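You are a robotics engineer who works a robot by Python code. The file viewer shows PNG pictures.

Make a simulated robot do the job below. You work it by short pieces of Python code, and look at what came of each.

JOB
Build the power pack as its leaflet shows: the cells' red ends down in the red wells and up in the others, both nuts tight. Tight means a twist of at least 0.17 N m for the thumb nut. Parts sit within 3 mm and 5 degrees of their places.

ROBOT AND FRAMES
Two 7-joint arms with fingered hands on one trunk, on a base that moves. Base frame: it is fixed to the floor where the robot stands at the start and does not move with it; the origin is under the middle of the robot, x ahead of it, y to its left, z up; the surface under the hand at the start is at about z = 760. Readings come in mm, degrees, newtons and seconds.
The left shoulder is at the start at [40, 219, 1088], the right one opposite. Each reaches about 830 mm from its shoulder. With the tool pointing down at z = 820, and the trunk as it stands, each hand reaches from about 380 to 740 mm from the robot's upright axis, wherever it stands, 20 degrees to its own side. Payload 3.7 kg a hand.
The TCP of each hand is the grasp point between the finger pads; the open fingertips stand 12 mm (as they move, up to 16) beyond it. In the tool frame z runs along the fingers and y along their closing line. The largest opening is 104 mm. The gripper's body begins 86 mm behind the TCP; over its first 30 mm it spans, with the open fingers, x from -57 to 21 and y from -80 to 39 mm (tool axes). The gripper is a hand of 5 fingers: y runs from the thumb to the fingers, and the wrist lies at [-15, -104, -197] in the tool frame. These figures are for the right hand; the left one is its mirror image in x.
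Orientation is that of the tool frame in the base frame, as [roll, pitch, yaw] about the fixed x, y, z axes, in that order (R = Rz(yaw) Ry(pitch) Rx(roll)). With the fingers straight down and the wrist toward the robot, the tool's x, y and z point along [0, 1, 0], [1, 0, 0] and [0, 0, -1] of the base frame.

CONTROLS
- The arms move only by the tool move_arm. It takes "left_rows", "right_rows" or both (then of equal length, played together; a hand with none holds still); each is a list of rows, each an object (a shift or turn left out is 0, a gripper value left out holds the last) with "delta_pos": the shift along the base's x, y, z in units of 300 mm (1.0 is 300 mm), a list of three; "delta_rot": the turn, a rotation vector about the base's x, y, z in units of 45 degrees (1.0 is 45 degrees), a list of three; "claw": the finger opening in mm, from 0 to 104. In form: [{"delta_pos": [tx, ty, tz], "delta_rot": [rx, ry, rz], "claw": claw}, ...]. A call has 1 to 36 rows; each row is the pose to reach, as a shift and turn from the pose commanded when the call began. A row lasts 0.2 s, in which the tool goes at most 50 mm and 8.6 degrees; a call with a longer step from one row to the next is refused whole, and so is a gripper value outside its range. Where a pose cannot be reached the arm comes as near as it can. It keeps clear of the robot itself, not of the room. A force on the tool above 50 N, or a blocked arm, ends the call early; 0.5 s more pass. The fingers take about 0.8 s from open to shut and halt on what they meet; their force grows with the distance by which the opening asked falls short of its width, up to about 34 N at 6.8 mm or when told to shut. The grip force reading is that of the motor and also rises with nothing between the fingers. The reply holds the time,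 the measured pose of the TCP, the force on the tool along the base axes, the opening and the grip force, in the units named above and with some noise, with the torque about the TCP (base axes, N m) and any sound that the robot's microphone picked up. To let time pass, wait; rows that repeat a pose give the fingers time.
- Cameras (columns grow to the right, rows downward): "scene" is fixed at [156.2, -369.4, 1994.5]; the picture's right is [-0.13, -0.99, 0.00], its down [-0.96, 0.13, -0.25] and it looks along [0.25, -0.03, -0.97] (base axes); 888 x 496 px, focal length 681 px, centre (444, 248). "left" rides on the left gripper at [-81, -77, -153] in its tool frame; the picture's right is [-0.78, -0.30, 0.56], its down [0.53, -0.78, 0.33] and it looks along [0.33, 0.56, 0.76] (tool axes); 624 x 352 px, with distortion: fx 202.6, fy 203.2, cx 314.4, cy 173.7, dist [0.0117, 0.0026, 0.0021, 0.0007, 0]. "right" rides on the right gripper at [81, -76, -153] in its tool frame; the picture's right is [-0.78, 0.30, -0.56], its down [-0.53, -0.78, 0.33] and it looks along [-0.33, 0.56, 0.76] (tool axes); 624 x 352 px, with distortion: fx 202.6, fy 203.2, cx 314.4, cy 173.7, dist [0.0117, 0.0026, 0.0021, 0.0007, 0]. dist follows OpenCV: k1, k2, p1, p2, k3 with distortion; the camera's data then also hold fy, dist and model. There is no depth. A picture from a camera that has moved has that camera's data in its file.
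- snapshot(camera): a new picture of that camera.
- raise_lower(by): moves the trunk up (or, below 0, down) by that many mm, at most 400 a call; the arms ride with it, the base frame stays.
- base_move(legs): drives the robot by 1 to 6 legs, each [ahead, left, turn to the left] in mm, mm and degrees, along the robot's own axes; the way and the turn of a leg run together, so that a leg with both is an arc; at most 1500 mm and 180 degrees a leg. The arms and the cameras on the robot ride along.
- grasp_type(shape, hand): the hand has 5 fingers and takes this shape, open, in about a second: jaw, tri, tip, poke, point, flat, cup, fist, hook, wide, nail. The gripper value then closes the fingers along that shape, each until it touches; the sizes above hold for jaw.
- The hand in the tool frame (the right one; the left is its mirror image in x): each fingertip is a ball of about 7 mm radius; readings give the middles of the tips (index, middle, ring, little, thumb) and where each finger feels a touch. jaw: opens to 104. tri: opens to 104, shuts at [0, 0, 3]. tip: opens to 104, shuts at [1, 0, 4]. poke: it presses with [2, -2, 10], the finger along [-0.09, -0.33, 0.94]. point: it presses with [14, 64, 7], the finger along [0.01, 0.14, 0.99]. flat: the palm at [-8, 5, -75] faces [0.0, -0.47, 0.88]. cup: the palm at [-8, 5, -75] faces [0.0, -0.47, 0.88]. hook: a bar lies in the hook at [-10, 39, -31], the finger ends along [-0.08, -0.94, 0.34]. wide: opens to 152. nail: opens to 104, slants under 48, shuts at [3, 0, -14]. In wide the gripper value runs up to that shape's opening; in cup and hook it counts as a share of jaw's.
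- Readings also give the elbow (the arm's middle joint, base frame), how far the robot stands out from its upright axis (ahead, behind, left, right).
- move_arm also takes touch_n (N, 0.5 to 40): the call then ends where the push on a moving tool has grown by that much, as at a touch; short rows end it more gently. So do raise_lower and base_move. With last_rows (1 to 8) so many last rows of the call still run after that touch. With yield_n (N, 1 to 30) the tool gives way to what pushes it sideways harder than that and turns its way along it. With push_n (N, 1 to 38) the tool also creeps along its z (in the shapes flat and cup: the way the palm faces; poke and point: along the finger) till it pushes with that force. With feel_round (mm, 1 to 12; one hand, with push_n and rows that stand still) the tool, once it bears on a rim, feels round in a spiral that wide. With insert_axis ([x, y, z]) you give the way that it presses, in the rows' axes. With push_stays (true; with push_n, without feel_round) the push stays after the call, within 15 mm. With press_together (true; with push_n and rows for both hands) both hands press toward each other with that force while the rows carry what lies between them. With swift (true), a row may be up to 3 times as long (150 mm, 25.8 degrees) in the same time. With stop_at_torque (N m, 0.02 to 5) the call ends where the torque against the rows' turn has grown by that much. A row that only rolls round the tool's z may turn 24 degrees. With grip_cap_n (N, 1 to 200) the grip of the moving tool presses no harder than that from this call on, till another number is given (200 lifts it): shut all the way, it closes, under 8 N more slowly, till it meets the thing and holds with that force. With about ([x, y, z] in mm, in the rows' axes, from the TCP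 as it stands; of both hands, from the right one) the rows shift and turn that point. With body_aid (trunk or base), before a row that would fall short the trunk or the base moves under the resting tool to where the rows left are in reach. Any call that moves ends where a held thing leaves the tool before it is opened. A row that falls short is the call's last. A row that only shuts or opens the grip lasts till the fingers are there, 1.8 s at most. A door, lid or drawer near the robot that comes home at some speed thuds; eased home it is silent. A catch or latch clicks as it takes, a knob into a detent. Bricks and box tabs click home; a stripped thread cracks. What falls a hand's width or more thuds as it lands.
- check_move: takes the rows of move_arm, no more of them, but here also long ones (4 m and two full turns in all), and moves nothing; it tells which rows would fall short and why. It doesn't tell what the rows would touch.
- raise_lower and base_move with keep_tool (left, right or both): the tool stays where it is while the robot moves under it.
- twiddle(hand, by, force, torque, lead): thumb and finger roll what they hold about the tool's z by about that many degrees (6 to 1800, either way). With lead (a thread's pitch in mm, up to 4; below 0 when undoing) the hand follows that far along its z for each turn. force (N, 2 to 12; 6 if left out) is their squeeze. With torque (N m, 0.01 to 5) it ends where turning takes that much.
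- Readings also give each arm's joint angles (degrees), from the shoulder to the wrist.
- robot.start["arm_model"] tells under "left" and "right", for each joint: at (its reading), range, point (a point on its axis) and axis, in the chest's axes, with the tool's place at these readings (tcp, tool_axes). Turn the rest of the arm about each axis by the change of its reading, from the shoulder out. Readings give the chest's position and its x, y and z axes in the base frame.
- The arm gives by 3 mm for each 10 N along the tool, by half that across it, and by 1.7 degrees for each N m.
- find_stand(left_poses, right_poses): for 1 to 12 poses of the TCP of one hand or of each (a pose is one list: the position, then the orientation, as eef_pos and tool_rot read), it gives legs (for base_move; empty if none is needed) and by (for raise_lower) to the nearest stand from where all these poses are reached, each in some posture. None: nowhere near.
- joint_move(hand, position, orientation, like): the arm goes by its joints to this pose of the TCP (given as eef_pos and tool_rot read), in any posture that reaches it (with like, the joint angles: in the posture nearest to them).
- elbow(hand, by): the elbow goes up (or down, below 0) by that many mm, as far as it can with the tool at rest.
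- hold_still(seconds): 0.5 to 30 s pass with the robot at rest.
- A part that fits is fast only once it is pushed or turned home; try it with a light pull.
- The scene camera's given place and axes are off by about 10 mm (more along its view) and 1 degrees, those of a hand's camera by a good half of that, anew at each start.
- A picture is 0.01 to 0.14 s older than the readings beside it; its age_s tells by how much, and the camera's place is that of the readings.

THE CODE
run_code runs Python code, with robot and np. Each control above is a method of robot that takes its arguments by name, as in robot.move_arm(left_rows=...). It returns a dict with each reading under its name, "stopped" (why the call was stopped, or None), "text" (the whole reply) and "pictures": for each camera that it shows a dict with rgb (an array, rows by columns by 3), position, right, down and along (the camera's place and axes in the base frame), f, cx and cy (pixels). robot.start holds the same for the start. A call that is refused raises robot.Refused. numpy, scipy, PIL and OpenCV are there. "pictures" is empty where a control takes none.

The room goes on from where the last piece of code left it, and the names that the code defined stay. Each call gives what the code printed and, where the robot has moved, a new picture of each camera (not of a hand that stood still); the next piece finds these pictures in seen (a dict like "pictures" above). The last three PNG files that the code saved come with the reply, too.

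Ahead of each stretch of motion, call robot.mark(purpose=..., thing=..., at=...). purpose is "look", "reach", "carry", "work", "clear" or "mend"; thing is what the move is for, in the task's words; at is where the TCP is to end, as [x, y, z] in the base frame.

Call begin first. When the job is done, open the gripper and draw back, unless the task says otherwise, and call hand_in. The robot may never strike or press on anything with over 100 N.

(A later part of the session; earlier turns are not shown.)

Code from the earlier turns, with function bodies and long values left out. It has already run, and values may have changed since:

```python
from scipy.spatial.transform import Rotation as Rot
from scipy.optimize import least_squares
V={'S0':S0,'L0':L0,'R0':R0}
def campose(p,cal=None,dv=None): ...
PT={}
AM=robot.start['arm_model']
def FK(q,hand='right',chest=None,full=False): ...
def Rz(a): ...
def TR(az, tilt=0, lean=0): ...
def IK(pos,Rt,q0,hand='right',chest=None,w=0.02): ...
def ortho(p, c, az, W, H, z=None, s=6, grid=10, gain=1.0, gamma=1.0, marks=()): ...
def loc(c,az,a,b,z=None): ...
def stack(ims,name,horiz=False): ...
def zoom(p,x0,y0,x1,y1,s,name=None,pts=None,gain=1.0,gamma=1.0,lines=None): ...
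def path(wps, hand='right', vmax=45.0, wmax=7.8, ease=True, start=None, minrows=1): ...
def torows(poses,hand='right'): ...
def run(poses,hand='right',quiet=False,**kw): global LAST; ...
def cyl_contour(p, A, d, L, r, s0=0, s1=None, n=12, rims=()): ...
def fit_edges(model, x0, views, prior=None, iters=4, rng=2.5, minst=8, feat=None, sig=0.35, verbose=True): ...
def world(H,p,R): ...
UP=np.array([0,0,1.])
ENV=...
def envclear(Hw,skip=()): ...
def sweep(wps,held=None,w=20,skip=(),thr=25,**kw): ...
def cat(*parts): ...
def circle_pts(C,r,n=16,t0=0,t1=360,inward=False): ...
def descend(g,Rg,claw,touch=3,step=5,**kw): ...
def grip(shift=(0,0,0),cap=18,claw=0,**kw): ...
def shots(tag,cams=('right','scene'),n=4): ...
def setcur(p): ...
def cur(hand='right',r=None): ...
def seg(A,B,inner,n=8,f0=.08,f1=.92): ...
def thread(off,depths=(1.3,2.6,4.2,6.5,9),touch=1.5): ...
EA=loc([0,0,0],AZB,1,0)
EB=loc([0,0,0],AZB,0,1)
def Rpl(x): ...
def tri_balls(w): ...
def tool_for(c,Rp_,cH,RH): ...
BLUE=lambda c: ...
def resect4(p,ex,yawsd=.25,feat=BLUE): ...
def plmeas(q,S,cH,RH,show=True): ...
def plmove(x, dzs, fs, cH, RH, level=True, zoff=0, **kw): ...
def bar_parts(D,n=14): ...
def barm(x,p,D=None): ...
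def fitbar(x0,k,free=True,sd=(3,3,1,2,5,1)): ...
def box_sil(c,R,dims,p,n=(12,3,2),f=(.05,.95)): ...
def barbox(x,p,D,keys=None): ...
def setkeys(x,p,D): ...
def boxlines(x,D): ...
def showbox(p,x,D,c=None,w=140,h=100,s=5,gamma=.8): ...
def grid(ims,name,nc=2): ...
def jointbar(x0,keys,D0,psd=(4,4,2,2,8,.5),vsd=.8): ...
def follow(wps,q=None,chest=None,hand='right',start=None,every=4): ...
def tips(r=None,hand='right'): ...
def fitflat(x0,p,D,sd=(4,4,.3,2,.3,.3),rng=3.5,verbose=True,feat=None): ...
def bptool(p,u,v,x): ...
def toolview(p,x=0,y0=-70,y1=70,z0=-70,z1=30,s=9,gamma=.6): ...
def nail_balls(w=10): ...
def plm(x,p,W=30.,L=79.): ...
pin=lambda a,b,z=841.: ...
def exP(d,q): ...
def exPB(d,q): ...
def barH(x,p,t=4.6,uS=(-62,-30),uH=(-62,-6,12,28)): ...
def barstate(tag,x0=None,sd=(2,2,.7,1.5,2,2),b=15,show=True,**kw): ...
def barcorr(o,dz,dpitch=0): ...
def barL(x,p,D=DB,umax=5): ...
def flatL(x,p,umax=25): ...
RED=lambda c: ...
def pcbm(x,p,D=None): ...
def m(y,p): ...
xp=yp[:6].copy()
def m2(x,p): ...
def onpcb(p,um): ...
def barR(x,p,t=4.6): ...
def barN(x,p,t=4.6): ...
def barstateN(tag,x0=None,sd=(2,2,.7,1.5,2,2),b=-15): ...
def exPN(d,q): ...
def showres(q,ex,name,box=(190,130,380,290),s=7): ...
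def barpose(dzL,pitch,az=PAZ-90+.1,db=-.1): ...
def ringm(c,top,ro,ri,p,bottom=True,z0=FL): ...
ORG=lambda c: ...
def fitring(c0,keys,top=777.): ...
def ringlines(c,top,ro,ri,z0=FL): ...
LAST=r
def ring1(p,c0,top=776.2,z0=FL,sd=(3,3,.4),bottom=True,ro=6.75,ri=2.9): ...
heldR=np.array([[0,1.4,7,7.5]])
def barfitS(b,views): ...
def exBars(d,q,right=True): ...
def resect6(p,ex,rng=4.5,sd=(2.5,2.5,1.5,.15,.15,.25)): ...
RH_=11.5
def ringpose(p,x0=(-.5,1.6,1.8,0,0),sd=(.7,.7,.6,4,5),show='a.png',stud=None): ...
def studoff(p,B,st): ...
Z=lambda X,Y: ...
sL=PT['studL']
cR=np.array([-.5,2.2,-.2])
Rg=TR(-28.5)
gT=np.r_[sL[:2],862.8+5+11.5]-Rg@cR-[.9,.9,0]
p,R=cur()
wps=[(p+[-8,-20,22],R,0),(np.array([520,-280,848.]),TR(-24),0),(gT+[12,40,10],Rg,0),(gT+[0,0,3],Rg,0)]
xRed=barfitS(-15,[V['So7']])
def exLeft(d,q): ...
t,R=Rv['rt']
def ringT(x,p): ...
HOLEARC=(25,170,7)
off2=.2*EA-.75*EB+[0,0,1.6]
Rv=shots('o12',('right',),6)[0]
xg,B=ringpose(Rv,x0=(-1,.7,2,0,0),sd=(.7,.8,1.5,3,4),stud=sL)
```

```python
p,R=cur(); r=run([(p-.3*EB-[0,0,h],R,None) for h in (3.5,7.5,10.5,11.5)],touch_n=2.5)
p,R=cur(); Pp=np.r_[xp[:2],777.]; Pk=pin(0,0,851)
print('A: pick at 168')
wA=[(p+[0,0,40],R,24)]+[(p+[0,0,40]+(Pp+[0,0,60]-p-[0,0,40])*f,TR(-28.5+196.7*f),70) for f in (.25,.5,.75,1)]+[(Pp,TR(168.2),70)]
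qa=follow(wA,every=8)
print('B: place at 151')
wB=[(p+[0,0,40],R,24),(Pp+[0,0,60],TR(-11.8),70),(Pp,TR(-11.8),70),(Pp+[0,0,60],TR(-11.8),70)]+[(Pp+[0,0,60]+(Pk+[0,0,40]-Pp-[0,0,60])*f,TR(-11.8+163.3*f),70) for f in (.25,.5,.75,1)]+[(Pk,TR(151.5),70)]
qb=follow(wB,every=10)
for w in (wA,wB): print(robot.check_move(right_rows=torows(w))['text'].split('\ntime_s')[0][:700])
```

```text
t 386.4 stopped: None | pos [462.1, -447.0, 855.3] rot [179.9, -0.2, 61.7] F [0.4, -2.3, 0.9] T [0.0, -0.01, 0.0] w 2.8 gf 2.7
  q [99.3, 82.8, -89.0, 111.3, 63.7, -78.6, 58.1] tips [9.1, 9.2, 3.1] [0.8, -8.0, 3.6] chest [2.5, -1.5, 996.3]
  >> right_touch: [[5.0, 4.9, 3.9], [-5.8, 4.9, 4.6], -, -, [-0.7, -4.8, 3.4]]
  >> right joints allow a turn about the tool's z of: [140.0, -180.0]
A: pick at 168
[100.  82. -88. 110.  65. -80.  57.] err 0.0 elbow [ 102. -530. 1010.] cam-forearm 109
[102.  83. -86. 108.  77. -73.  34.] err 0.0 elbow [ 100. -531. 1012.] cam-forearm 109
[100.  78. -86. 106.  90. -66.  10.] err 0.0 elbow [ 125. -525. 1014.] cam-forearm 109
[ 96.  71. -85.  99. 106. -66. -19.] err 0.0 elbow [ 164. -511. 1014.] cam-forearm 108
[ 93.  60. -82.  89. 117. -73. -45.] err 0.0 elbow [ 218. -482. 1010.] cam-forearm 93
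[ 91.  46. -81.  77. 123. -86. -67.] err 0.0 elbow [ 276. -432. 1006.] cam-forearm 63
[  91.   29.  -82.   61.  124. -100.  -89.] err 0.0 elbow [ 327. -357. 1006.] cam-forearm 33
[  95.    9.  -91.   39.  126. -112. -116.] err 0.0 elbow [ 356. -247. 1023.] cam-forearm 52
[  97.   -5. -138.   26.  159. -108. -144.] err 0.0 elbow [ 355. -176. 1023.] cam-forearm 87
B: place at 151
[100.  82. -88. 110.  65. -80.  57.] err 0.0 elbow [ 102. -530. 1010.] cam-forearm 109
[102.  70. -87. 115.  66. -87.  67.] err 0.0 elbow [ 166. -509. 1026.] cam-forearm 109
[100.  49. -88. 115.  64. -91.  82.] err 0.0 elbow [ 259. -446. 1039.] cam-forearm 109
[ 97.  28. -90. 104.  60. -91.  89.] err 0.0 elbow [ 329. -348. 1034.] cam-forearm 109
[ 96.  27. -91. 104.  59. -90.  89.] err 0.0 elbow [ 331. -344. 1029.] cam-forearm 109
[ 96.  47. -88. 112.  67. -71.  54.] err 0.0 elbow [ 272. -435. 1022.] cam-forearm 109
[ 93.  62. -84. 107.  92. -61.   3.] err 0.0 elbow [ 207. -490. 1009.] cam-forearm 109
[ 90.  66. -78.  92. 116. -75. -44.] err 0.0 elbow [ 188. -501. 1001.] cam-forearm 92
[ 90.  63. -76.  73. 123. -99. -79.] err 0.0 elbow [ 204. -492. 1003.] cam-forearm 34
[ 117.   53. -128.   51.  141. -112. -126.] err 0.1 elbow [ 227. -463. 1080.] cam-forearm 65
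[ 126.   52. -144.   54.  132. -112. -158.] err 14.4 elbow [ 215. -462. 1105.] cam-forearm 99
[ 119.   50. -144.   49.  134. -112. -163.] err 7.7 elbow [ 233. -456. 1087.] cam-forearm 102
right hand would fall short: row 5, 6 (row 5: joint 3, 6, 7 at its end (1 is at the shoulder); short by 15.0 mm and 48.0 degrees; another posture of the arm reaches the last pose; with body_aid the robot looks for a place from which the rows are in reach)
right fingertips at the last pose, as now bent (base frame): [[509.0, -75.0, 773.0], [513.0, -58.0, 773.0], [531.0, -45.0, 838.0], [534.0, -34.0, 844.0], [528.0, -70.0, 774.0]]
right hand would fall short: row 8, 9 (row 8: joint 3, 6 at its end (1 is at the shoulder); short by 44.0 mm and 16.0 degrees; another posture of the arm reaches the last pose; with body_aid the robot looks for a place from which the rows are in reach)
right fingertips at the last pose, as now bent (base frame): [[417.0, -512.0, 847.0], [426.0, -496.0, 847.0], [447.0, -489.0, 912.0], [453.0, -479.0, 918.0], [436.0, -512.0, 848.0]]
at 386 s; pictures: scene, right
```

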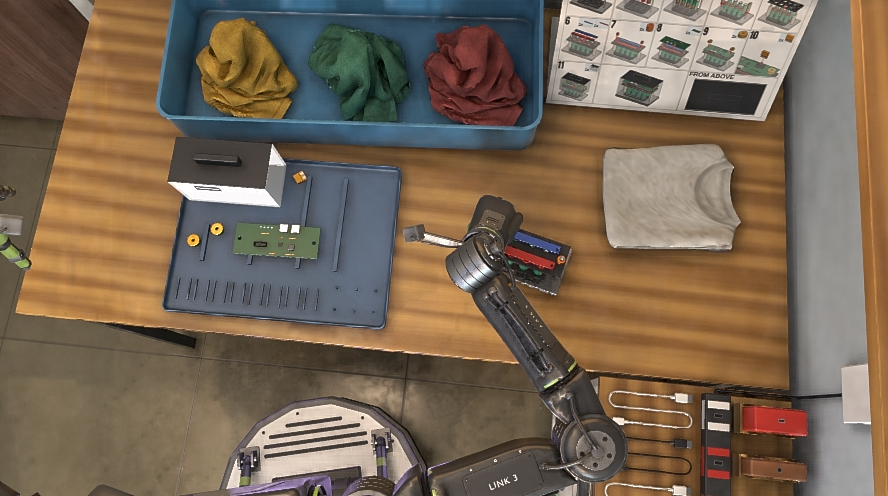

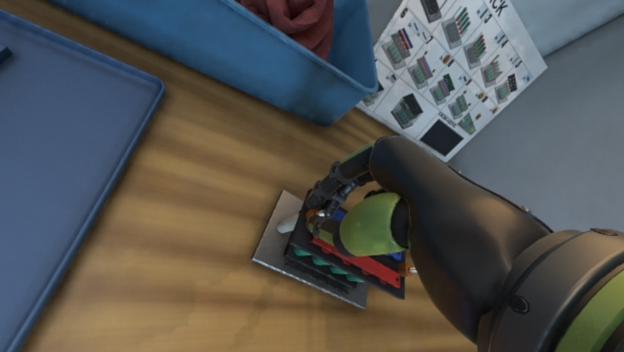

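```python
print([ (k,LAST[k]) for k in LAST if 'trunk' in k or 'stands' in k])
lo,hi=np.array(AM['right']['range']).T; rs=np.random.RandomState(0)
def camfore(q,chest):
    p,R,pts,axs=FK(q,'right',chest,True); cam=p+R@[81,-76,-153]; e,w=pts[3],pts[5]; t=np.clip((cam-e)@(w-e)/((w-e)@(w-e)),0,1); return np.linalg.norm(cam-e-t*(w-e)),e
def best(P,Rt,chest,n=10):
    out=[]
    for i in range(n):
        q0=np.array([100,40,-100,60,120,-100,-130.])+rs.randn(7)*[40,25,50,20,40,10,30] if i%2==0 else rs.uniform(lo,hi)
        q,e1,e2,m=IK(P,Rt,q0,chest=chest,w=.004)
        if e1<1 and e2<.5 and not any(np.abs(q-o[1]).max()<8 for o in out): out.append((m,q))
    return sorted(out,key=lambda o:-o[0])[:3]
for name,P,Rt in (('A',Pp,TR(168.2)),('B',Pk,TR(151.5))):
    for cz in (996,1060,1120,1180,1240):
        ch=[1,-1,cz]
        for m,q in best(P,Rt,ch): d,e=camfore(q,ch); print(name,cz,round(m),q.round(),'cam',round(d),'elbow',e.round())
```

```text
[('trunk travel left (down, up)', [-235.0, 237.0]), ('stands out', [590.0, 425.0, 511.0, 596.0])]
A 996 0 [ 96. -23. 133.  25.  60. 115.  17.] cam 97 elbow [ 338. -110. 1016.]
A 996 0 [  89.   -2.  -97.   25.  120. -115. -137.] cam 79 elbow [ 356. -189.  990.]
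A 1060 3 [ 83.  -6. -99.  15. -63. 112.  36.] cam 88 elbow [ 350. -164. 1018.]
A 1060 1 [  81.   -6.  -85.   15.  103. -114. -144.] cam 88 elbow [ 349. -163. 1014.]
B 996 0 [110.  22. 134.  37.  26. 115. -18.] cam 109 elbow [ 315. -349. 1085.]
B 1060 0 [ 102.   49. -129.   38.  -53.  115.   13.] cam 104 elbow [ 257. -447. 1095.]
B 1060 0 [  96.   17.  111.   38. -127. -115.  154.] cam 109 elbow [ 337. -328. 1086.]
B 1060 0 [ 102.   49. -129.   38.  127. -115. -167.] cam 104 elbow [ 257. -447. 1095.]
B 1120 0 [  86.   50. -102.   35.  110. -115. -166.] cam 104 elbow [ 258. -448. 1101.]
B 1180 5 [  78.   44. -105.   25.  -67.  110.    7.] cam 107 elbow [ 274. -426. 1128.]
B 1180 3 [  77.   21.  101.   25. -102. -112.  161.] cam 109 elbow [ 320. -351. 1115.]
B 1180 0 [  75.   45.  -92.   25.  103. -112. -172.] cam 107 elbow [ 271. -427. 1120.]
at 386 s; pictures: none, as the robot has not moved
```

```python
q=V['Ro2']; q.pop('dv',None); q.pop('um',None)
d=fit_edges(lambda d,p:pcbm(np.r_[xp[:3]+d,xp[3:]],p),[0,0,0],[q],lambda d:d/[2,2,1],iters=6,rng=4,minst=5); q['dv']=np.r_[-d,0,0,0]
a=ortho(q,xp[:3],xp[3]+90,180,80,s=7.5,gamma=.7); b=ortho(V['So11'],xp[:3],xp[3]+90,180,80,s=7.5,gamma=.7); stack([a,b],'a.png',False)
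ortho(V['So11'],loc(xp[:3],-12.7,80,30),-12.7,280,260,z=772,s=4.5,grid=20,gamma=.7).save('b.png')
```

```text
fit [-0.95 -1.06 -1.06] +- [0.05 0.06 0.13] n [50] rms 0.37
at 386 s; pictures: a.png, b.png
```

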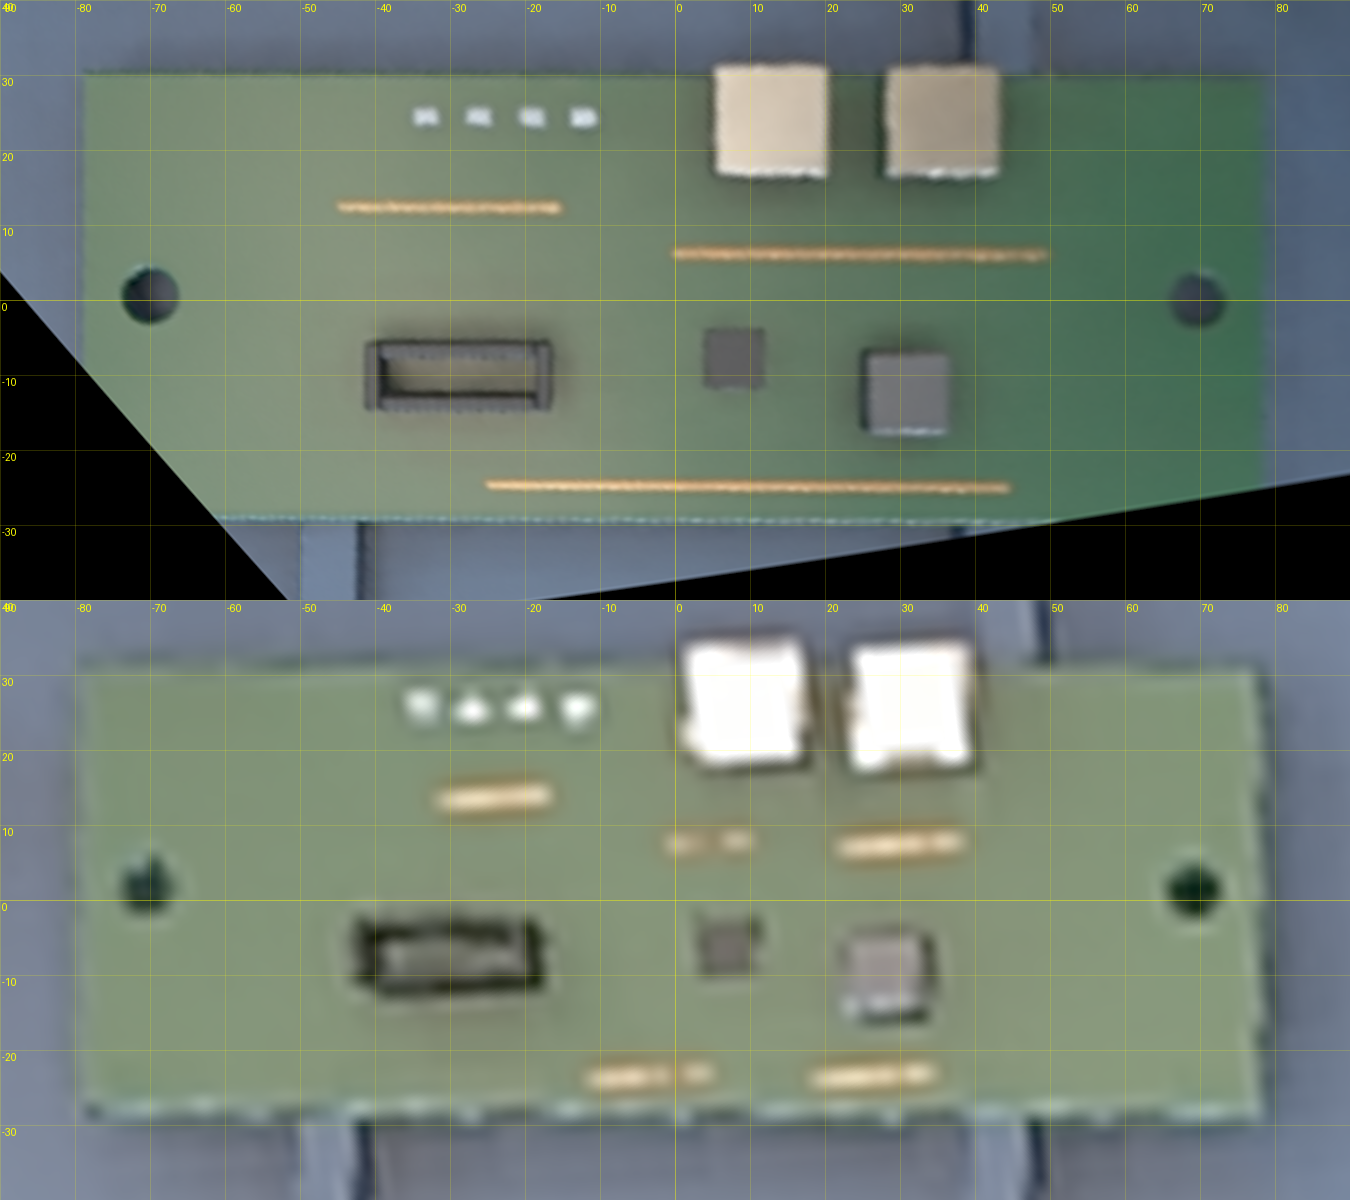

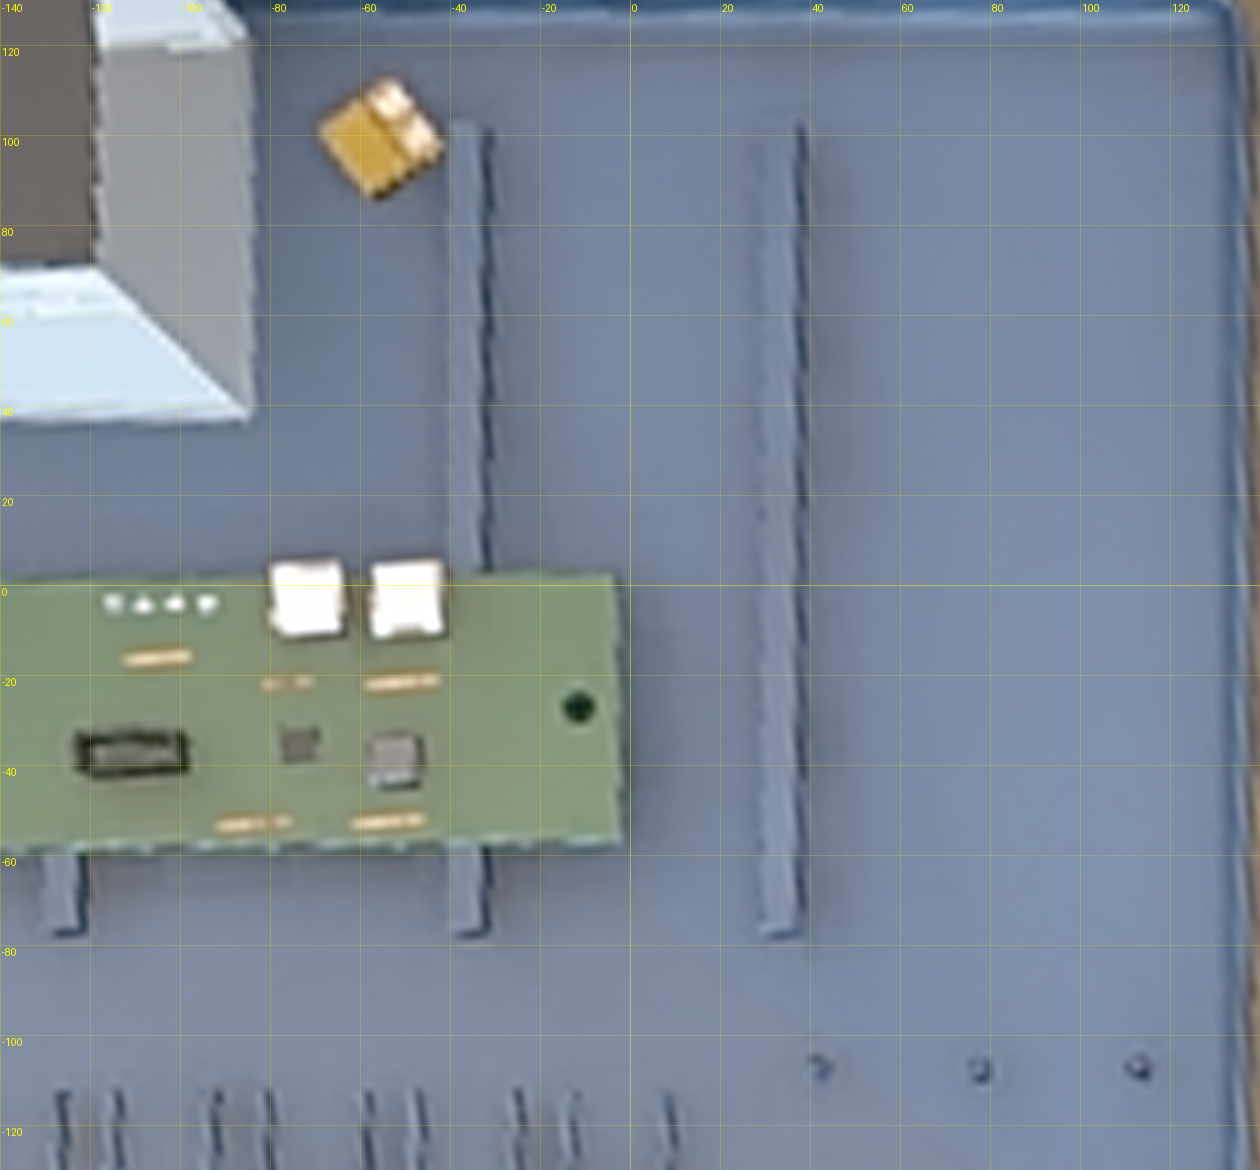

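```python
T0=loc(xp[:3],-12.7,80,30); Pm=loc(T0,-12.7,19.5,-5,777); AZ1=52.3
p,R=cur()
w=[(p+[0,0,40],R,24),(Pp+[0,0,50],TR(-11.8),76),(Pp,TR(-11.8),76),(Pp+[0,0,18],TR(-11.8),76),(Pm+[0,0,18],TR(AZ1),76),(Pm,TR(AZ1),76),(Pm+[0,0,32],TR(AZ1),76),(Pm+[0,0,32],TR(AZ1-90),76),(Pm+[0,0,32],TR(AZ1-180),76),(Pm,TR(AZ1-180),76),(Pm+[0,0,30],TR(AZ1-180),76),(Pk+[20,60,40],TR(-40),76),(Pk,TR(-28.5),76)]
q_=follow(w,every=14)
print(robot.check_move(right_rows=torows(w))['text'].split('\ntime_s')[0][:700])
```

```text
[100.  82. -88. 110.  65. -80.  57.] err 0.0 elbow [ 102. -530. 1010.] cam-forearm 109
[102.  66. -87. 116.  65. -88.  71.] err 0.0 elbow [ 186. -500. 1029.] cam-forearm 109
[ 99.  40. -89. 111.  62. -92.  87.] err 0.0 elbow [ 295. -406. 1038.] cam-forearm 109
[ 92.  27. -94. 105.  54. -86.  90.] err 0.0 elbow [ 332. -346. 1008.] cam-forearm 109
[ 92.  45. -93. 108.  64. -61.  48.] err 0.0 elbow [ 279. -429. 1004.] cam-forearm 109
[ 87.  52. -89.  97.  94. -52.  -9.] err 0.0 elbow [ 251. -457.  987.] cam-forearm 109
[ 92.  52. -91. 107.  72. -58.  34.] err 0.0 elbow [ 250. -458. 1006.] cam-forearm 109
[ 93.  46. -93. 111.  57. -78.  76.] err 0.0 elbow [ 276. -432. 1011.] cam-forearm 109
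[  93.   35.  -93.  105.   57. -100.  106.] err 0.0 elbow [ 312. -384. 1012.] cam-forearm 109
[  96.   25.  -97.   90.   70. -112.  133.] err 0.0 elbow [ 336. -333. 1028.] cam-forearm 109
[ 103.   15. -111.   72.   94. -112.  156.] err 0.0 elbow [ 345. -283. 1062.] cam-forearm 109
[ 104.   10. -120.   58.  110. -111.  169.] err 0.0 elbow [ 350. -255. 1062.] cam-forearm 109
[ 116.   23. -121.   84.   97. -106.  147.] err 0.0 elbow [ 312. -329. 1121.] cam-forearm 109
[ 130.   53. -126.  109.   77.  -95.  111.] err 0.0 elbow [ 203. -463. 1120.] cam-forearm 109
[ 140.   88. -129.  110.   66.  -79.   55.] err 0.0 elbow [  69. -535. 1012.] cam-forearm 109
[ 140.   93. -129.  108.   65.  -75.   46.] err 0.0 elbow [  51. -536.  990.] cam-forearm 109
every row is in reach
right fingertips at the last pose, as now bent (base frame): [[442.0, -505.0, 847.0], [433.0, -520.0, 847.0], [412.0, -527.0, 912.0], [406.0, -537.0, 918.0], [422.0, -504.0, 848.0]]
at 386 s; pictures: scene
```

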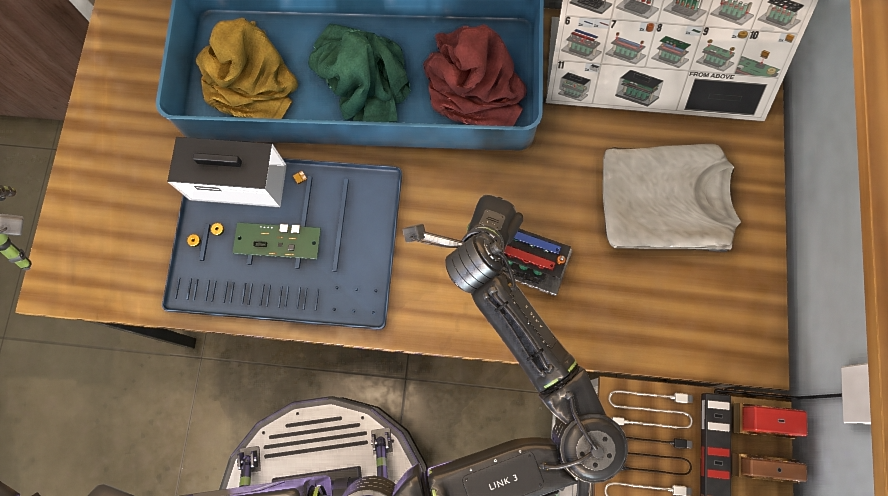

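```python
def margin(P,Rt,chest,q0=(100,15,-115,60,100,-108,160)):
    best_=None
    def f(q):
        p,R=FK(q,'right',chest); m=np.minimum(q-lo,hi-q); return np.r_[(p-P),200*Rot.from_matrix(R@Rt.T).as_rotvec(),.3*np.exp(-m/8)]
    s=least_squares(f,np.array(q0,float),bounds=(lo,hi)); q=s.x; return np.minimum(q-lo,hi-q).min(),q,np.linalg.norm(s.fun[:3])
for cz in (950,996,1050,1100):
    for bc in (-10,15):
        for az in (-127.7,-122.7):
            m,q,e=margin(loc(T0,-12.7,19.5,bc,777),TR(az),[2,-1,cz]); print(cz,bc,az,round(m,1),q.round(),round(e,1))
```

```text
950 -10 -127.7 8.0 [ 114.    5. -137.   60.  126. -105.  164.] 0.0
950 -10 -122.7 10.3 [ 114.    6. -135.   63.  122. -104.  162.] 0.0
950 15 -127.7 7.2 [ 110.    3. -137.   49.  123. -108.  158.] 0.0
950 15 -122.7 8.7 [ 111.    4. -135.   53.  120. -106.  156.] 0.0
996 -10 -127.7 6.1 [ 109.    5. -137.   60.  124. -101.  166.] 0.0
996 -10 -122.7 8.2 [ 109.    6. -135.   63.  120. -100.  164.] 0.0
996 15 -127.7 10.2 [ 104.    3. -135.   49.  120. -105.  161.] 0.0
996 15 -122.7 11.5 [ 105.    4. -133.   53.  116. -103.  159.] 0.0
1050 -10 -127.7 4.9 [ 102.    4. -137.   58.  121.  -97.  167.] 0.0
1050 -10 -122.7 6.8 [ 102.    5. -135.   61.  117.  -97.  165.] 0.0
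1050 15 -127.7 10.1 [  98.    3. -133.   47.  115. -102.  162.] 0.0
1050 15 -122.7 12.0 [  98.    4. -131.   50.  112. -101.  160.] 0.0
1100 -10 -127.7 4.7 [  95.    3. -137.   54.  118.  -95.  167.] 0.0
1100 -10 -122.7 6.4 [  96.    4. -135.   57.  113.  -94.  166.] 0.0
1100 15 -127.7 10.6 [  90.    2. -131.   42.  111. -100.  161.] 0.0
1100 15 -122.7 12.2 [  91.    3. -129.   46.  107.  -98.  160.] 0.0
at 386 s; pictures: none, as the robot has not moved
```

```python
p,R=cur(); Rg=TR(-11.8); g=loc(xp[:3],-11.8,1.5,1.2,793)
robot.mark(purpose='reach',thing='green board',at=list(map(float,np.r_[g[:2],776].round())))
wps=[(p+[4,14,36],R,30),(g+[-14,-90,58],TR(-15),74),(g+[0,0,8],Rg,74)]
ENV.pop('pcb'); sweep([(p+[0,0,18],R,24)]+wps+[(g-[0,0,17],Rg,74)],w=74,skip=('tray','table','plate'))
r=run([(p,R,20),(p+[0,0,6],R,24),(p+[0,0,18],R,24)]+path(wps,start=(p+[0,0,18],R))+[(g+[0,0,2.5],Rg,74),(g,Rg,74)])
Rv,S=shots('c1',n=6); print(r['right_fingertips'])
DP=dict(L=158,W=60,h=70,r=3.5)
def pcbfit(p,x0,um=(-100,-15),sd=(3,3,.5,1.5,.3,.3),rng=4,views=None):
    x0=np.array(x0,float)
    def m(x,q):
        X,I,T=pcbm(x,q) if 'um' not in q else pcbm(x,q); return X,I,T
    p.pop('um',None); X=pcbm(x0,p)[0]; u=(X-x0[:3])@Rpl(x0)[:,0]; p['um']=(u>um[0])&(u<um[1])
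    return fit_edges(pcbm,x0,[p]+(views or []),lambda x:(x-x0)/np.array(sd),iters=7,rng=rng,minst=5)
x1=pcbfit(Rv,np.r_[xp[:2],774.2,xp[3],0,0]); t,R=Rv['rt']; print((x1[:3]-t)@R)
zoom(Rv,190,110,410,300,6,'a.png',gamma=.7,lines=boxlines(x1,dict(DP,t=.01))); zoom(S,455,200,595,305,9,'b.png',gamma=.7)
```

```text
clear {'cover': (8.8, 0.93), 'ribR': (22.5, 1.0)} rows 12
t 391.0 stopped: None | pos [520.5, -69.5, 792.2] rot [-179.6, -0.1, 77.9] F [0.1, 0.0, -0.4] T [0.02, 0.02, 0.03] w 75.4 gf 0.0
  q [94.5, 26.6, -95.7, 104.4, 56.2, -86.0, 92.3] tips [9.0, 44.2, 4.2] [0.0, -45.1, 2.8] chest [2.1, 0.1, 993.1]
  >> right joints allow a turn about the tool's z of: [120.0, -180.0]
[[9.0, 44.2, 4.2], [-8.2, 43.4, 4.2], [-25.3, -6.8, -54.7], [-35.7, -7.3, -62.8], [0.0, -45.1, 2.8]]
fit [ 521.31  -69.18  774.25 -101.72    0.06    0.02] +- [0.27 0.11 0.41 0.24 0.27 0.27] n [30] rms 0.16
[-0.32  0.44 18.41]
at 391 s; pictures: scene, right, a.png, b.png
```

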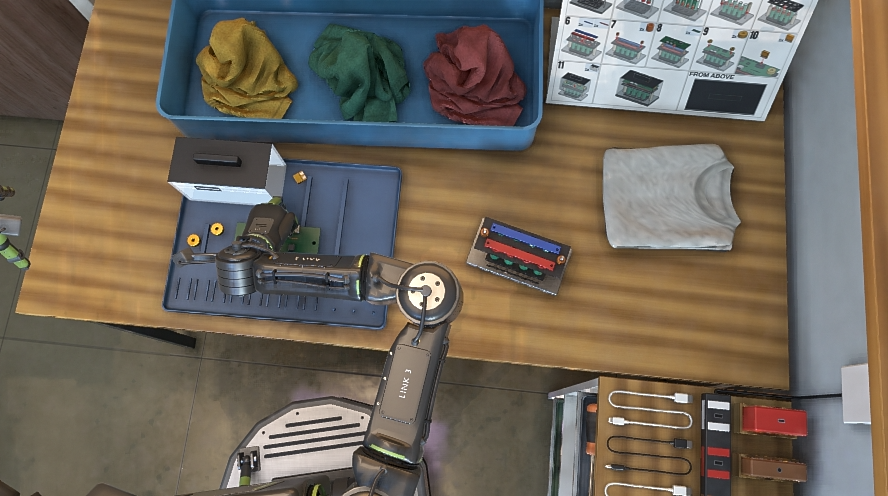

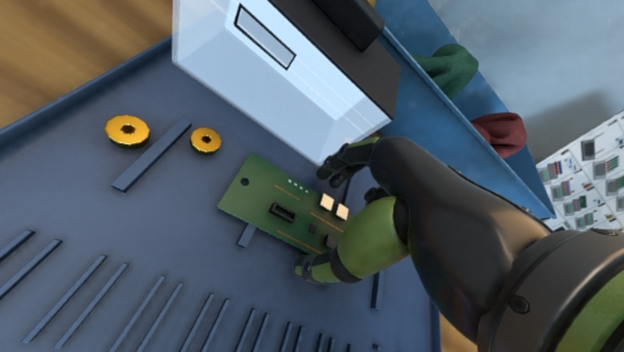

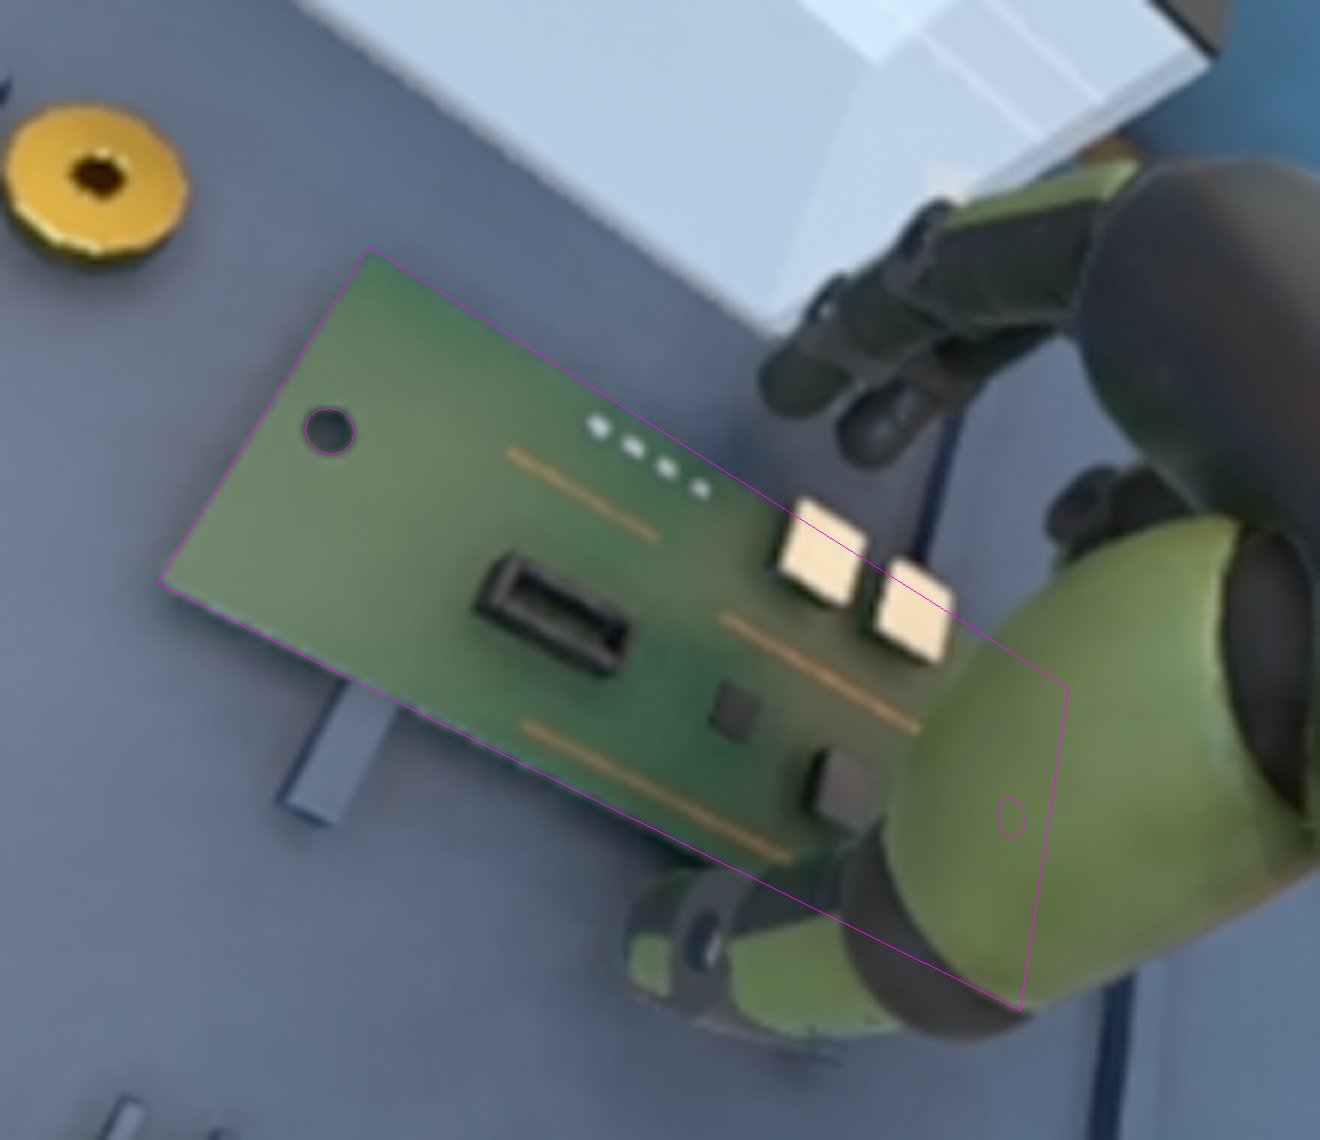

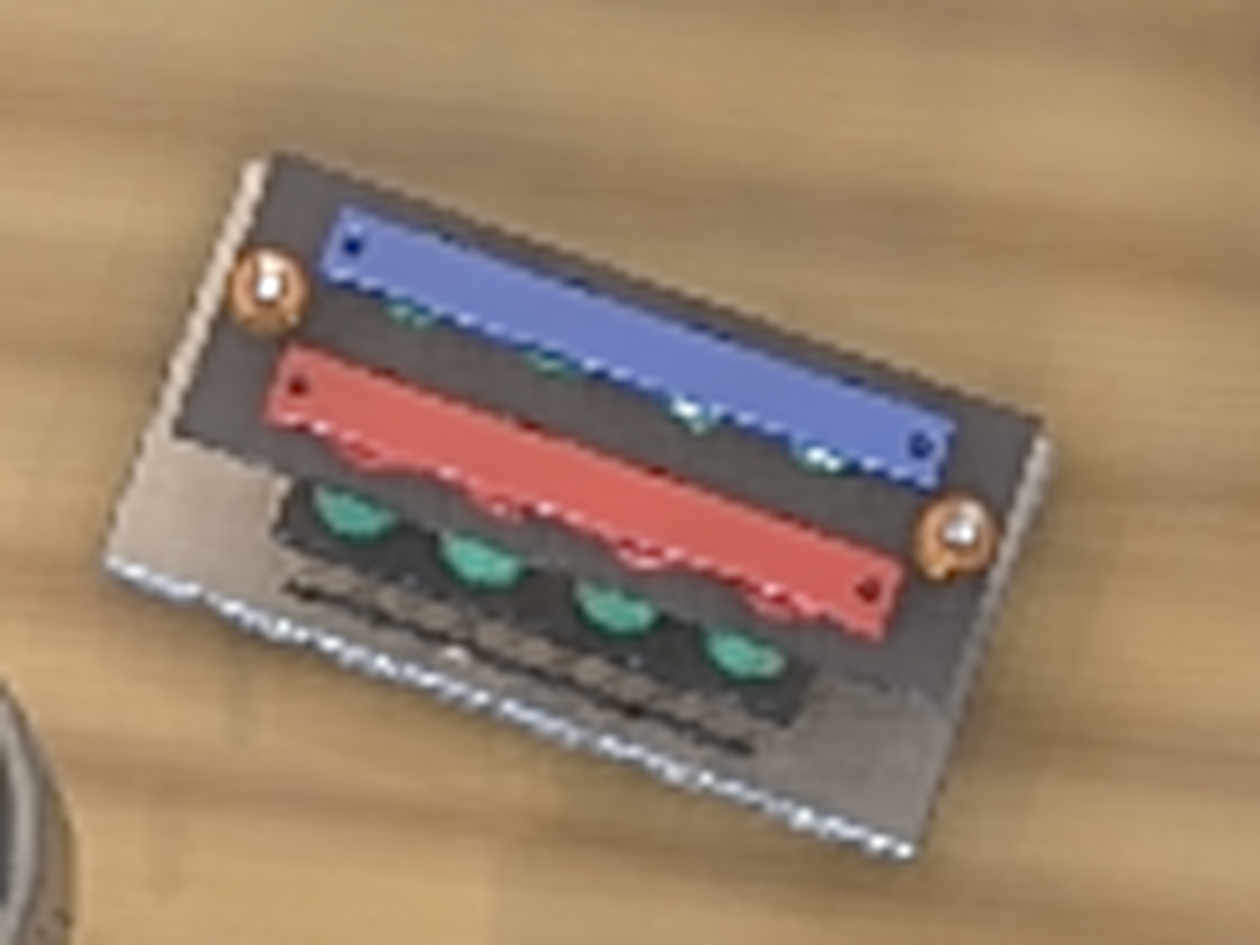

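```python
p,R=cur(); Rg=TR(x1[3]+90); g=np.r_[x1[:2],773.5]-Rg@np.array([.8,-.3,0])
r=descend(g,Rg,None,touch=1.5,step=5)
r=grip((0,0,.2 if r['stopped'] else 0),cap=6); print(r['right_fingertips'])
Pm=loc(T0,-12.7,19.5,8,776); robot.mark(purpose='carry',thing='green board',at=list(map(float,Pm.round())))
p,R=cur(); zg=p[2]; r=run([(p+[0,0,h],R,0) for h in (3,9,16)])
Rv,S=shots('c2',n=6); t,R=Rv['rt']; x2=pcbfit(Rv,np.r_[x1[:2],774.2+t[2]-zg,x1[3],0,0],sd=(2,2,1.5,1.5,4,3)); print((x2[:3]-t)@R)
zoom(Rv,190,110,410,300,6,'a.png',gamma=.7,lines=boxlines(x2,dict(DP,t=.01)))
```

```text
t 392.6 stopped: stopped in row 4 (right hand): the force on the tool changed by as much as was asked; the commanded pose now lies on the row's line, as far along as the tool got | pos [520.8, -71.4, 776.5] rot [179.9, 0.1, 77.8] F [-0.3, 0.2, -0.1] T [-0.03, 0.02, 0.01] w 75.5 gf 0.0
  q [92.6, 26.9, -96.7, 104.8, 53.5, -85.1, 93.4] tips [9.0, 44.2, 4.2] [0.0, -45.1, 2.8] chest [2.0, 0.1, 993.1]
  >> right joints allow a turn about the tool's z of: [120.0, -210.0]
  >> stopped in row 4 (right hand): the force on the tool changed by as much as was asked; the commanded pose now lies on the row's line, as far along as the tool got
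t 394.3 stopped: None | pos [520.9, -71.4, 776.4] rot [179.9, 0.1, 77.8] F [0.2, 0.3, -0.5] T [0.02, -0.02, 0.01] w 55.0 gf 5.6
  q [92.6, 26.9, -96.7, 104.8, 53.5, -85.1, 93.4] tips [8.3, 32.6, 4.2] [0.1, -38.3, 2.6] chest [2.1, 0.0, 993.1]
  >> right_touch: [[9.7, 27.9, 5.0], [-9.4, 28.4, 4.0], -, -, [0.2, -32.1, 2.9]]
  >> right joints allow a turn about the tool's z of: [120.0, -190.0]
[[8.3, 32.6, 4.2], [-8.5, 32.9, 3.7], [-23.7, -7.1, -60.1], [-35.9, -6.2, -67.0], [0.1, -38.3, 2.6]]
t 395.3 stopped: None | pos [520.3, -70.7, 791.9] rot [179.9, 0.0, 77.8] F [-0.3, -0.2, -0.9] T [-0.04, 0.01, -0.03] w 55.2 gf 6.3
  q [94.0, 27.0, -95.3, 104.9, 55.3, -86.4, 92.4] tips [8.3, 32.6, 4.2] [0.1, -38.3, 2.6] chest [2.0, 0.1, 993.1]
  >> right_touch: [[9.6, 28.3, 3.7], [-7.7, 28.0, 3.6], -, -, [0.1, -32.3, 2.8]]
  >> right joints allow a turn about the tool's z of: [120.0, -180.0]
fit [ 519.23  -67.85  789.19 -102.13    0.69    0.06] +- [0.47 0.17 1.21 0.29 0.94 0.73] n [30] rms 0.17
[ 1.98 -2.13  2.59]
at 395 s; pictures: scene, right, a.png
```

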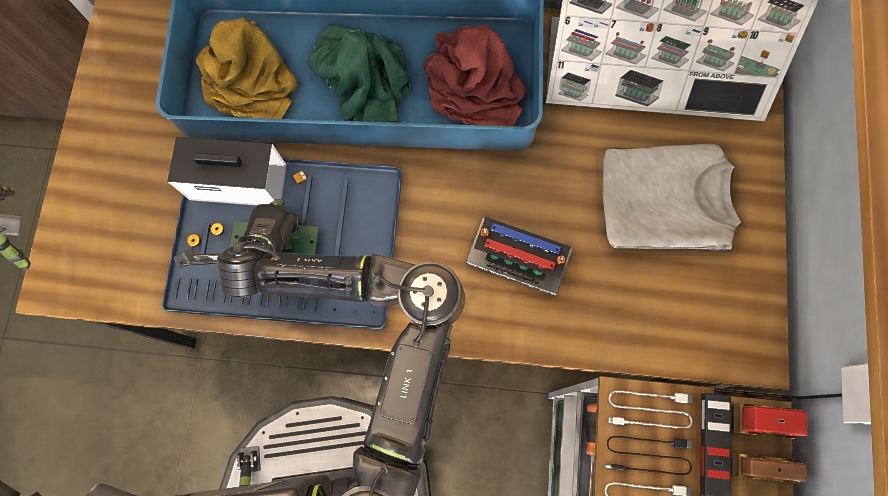

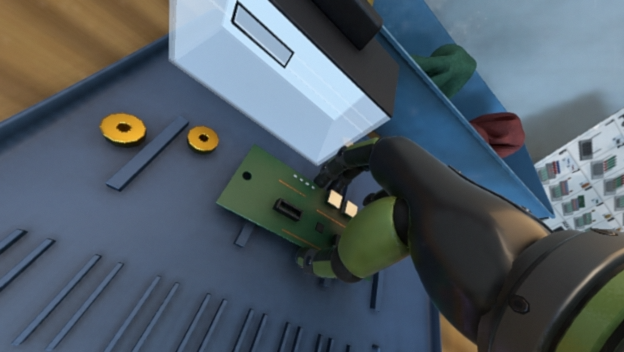

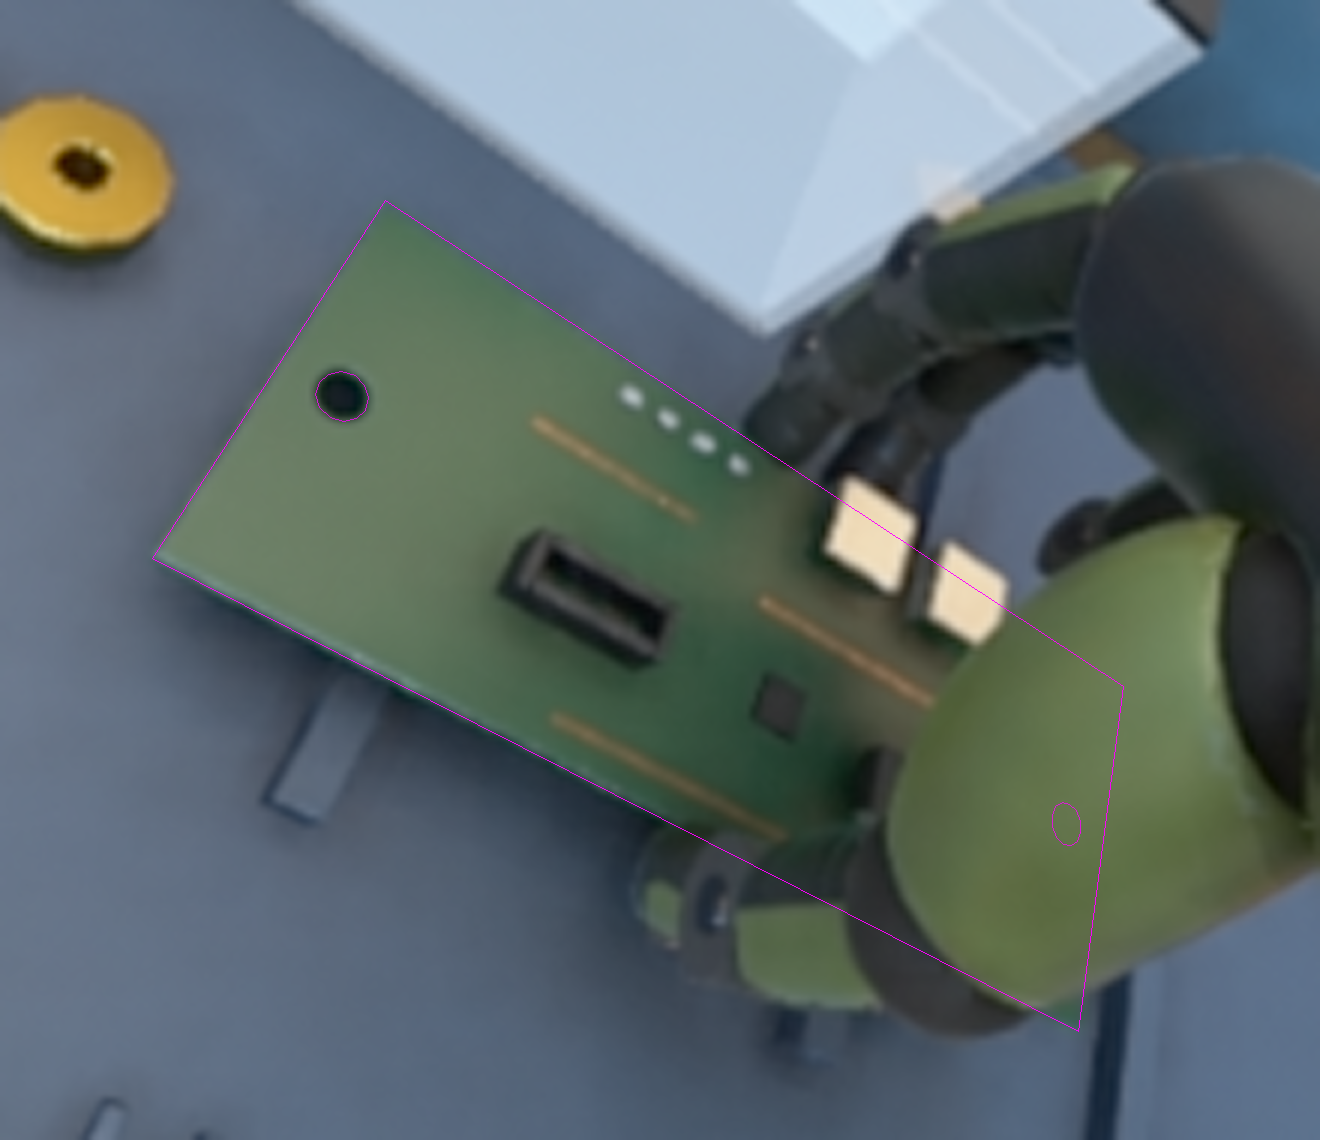

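```python
cP=(x2[:3]-t)@R; RP=R.T@Rpl(np.r_[x2[:4],0,0]); AZ1=52.8
gM,RM=tool_for(loc(T0,-12.7,20,8,774.2),Rpl([0,0,0,AZ1-90,0,0]),cP,RP)
ENV['rib3']=('b',loc(T0,-12.7,32,12),-12.7,4,90,772); ENV['ribR']=('b',loc(T0,-12.7,-36,12),-12.7,4,90,772)
heldP=np.array([np.r_[cP+RP@[u,v,-1],1.5] for u in np.linspace(-78,78,14) for v in (-29,0,29)])
p,R=cur(); wps=[(p+(gM-p)*[.45,.35,0]+[0,0,2],Rz(25)@R,0),(gM+[0,0,14],RM,0)]
sweep(wps,held=heldP,w=56,skip=('tray','table')); print({k:round(float(v),1) for k,v in envclear(world(tri_balls(64),gM,RM)).items() if v<15})
r=run(path(wps,vmax=30)+[(gM+[0,0,12.5],RM,0)]); Rv=shots('c3',('right',),5)[0]; t,R=Rv['rt']
T=np.array(r['right_fingertips']); tp=[t+R@(T[i]+[-1.3,0,0]) for i in (0,1,4)]
ortho(Rv,T0,-12.7,200,180,z=772,s=6,grid=10,gamma=.7,marks=[(x,7) for x in tp]).save('a.png')
```

```text
clear {'cover': (9.5, 0.24), 'ribR': (9.2, 0.85), 'rib3': (9.4, 0.88)} rows 10
{'tray': -8.6, 'table': 2.6, 'ribR': 3.8, 'rib3': 12.4}
t 398.3 stopped: None | pos [539.5, -176.7, 789.5] rot [179.7, -0.1, 143.0] F [-0.2, 0.3, -0.6] T [-0.01, -0.01, 0.0] w 55.1 gf 5.8
  q [89.7, 50.7, -90.8, 93.0, 98.0, -52.4, -13.4] tips [8.3, 32.6, 4.2] [0.1, -38.3, 2.6] chest [2.3, 0.7, 993.1]
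  >> right_touch: [[9.2, 29.0, 4.5], [-7.7, 28.1, 3.4], -, -, [0.6, -32.7, 2.9]]
  >> right joints allow a turn about the tool's z of: [200.0, -130.0]
at 398 s; pictures: scene, right, a.png
```

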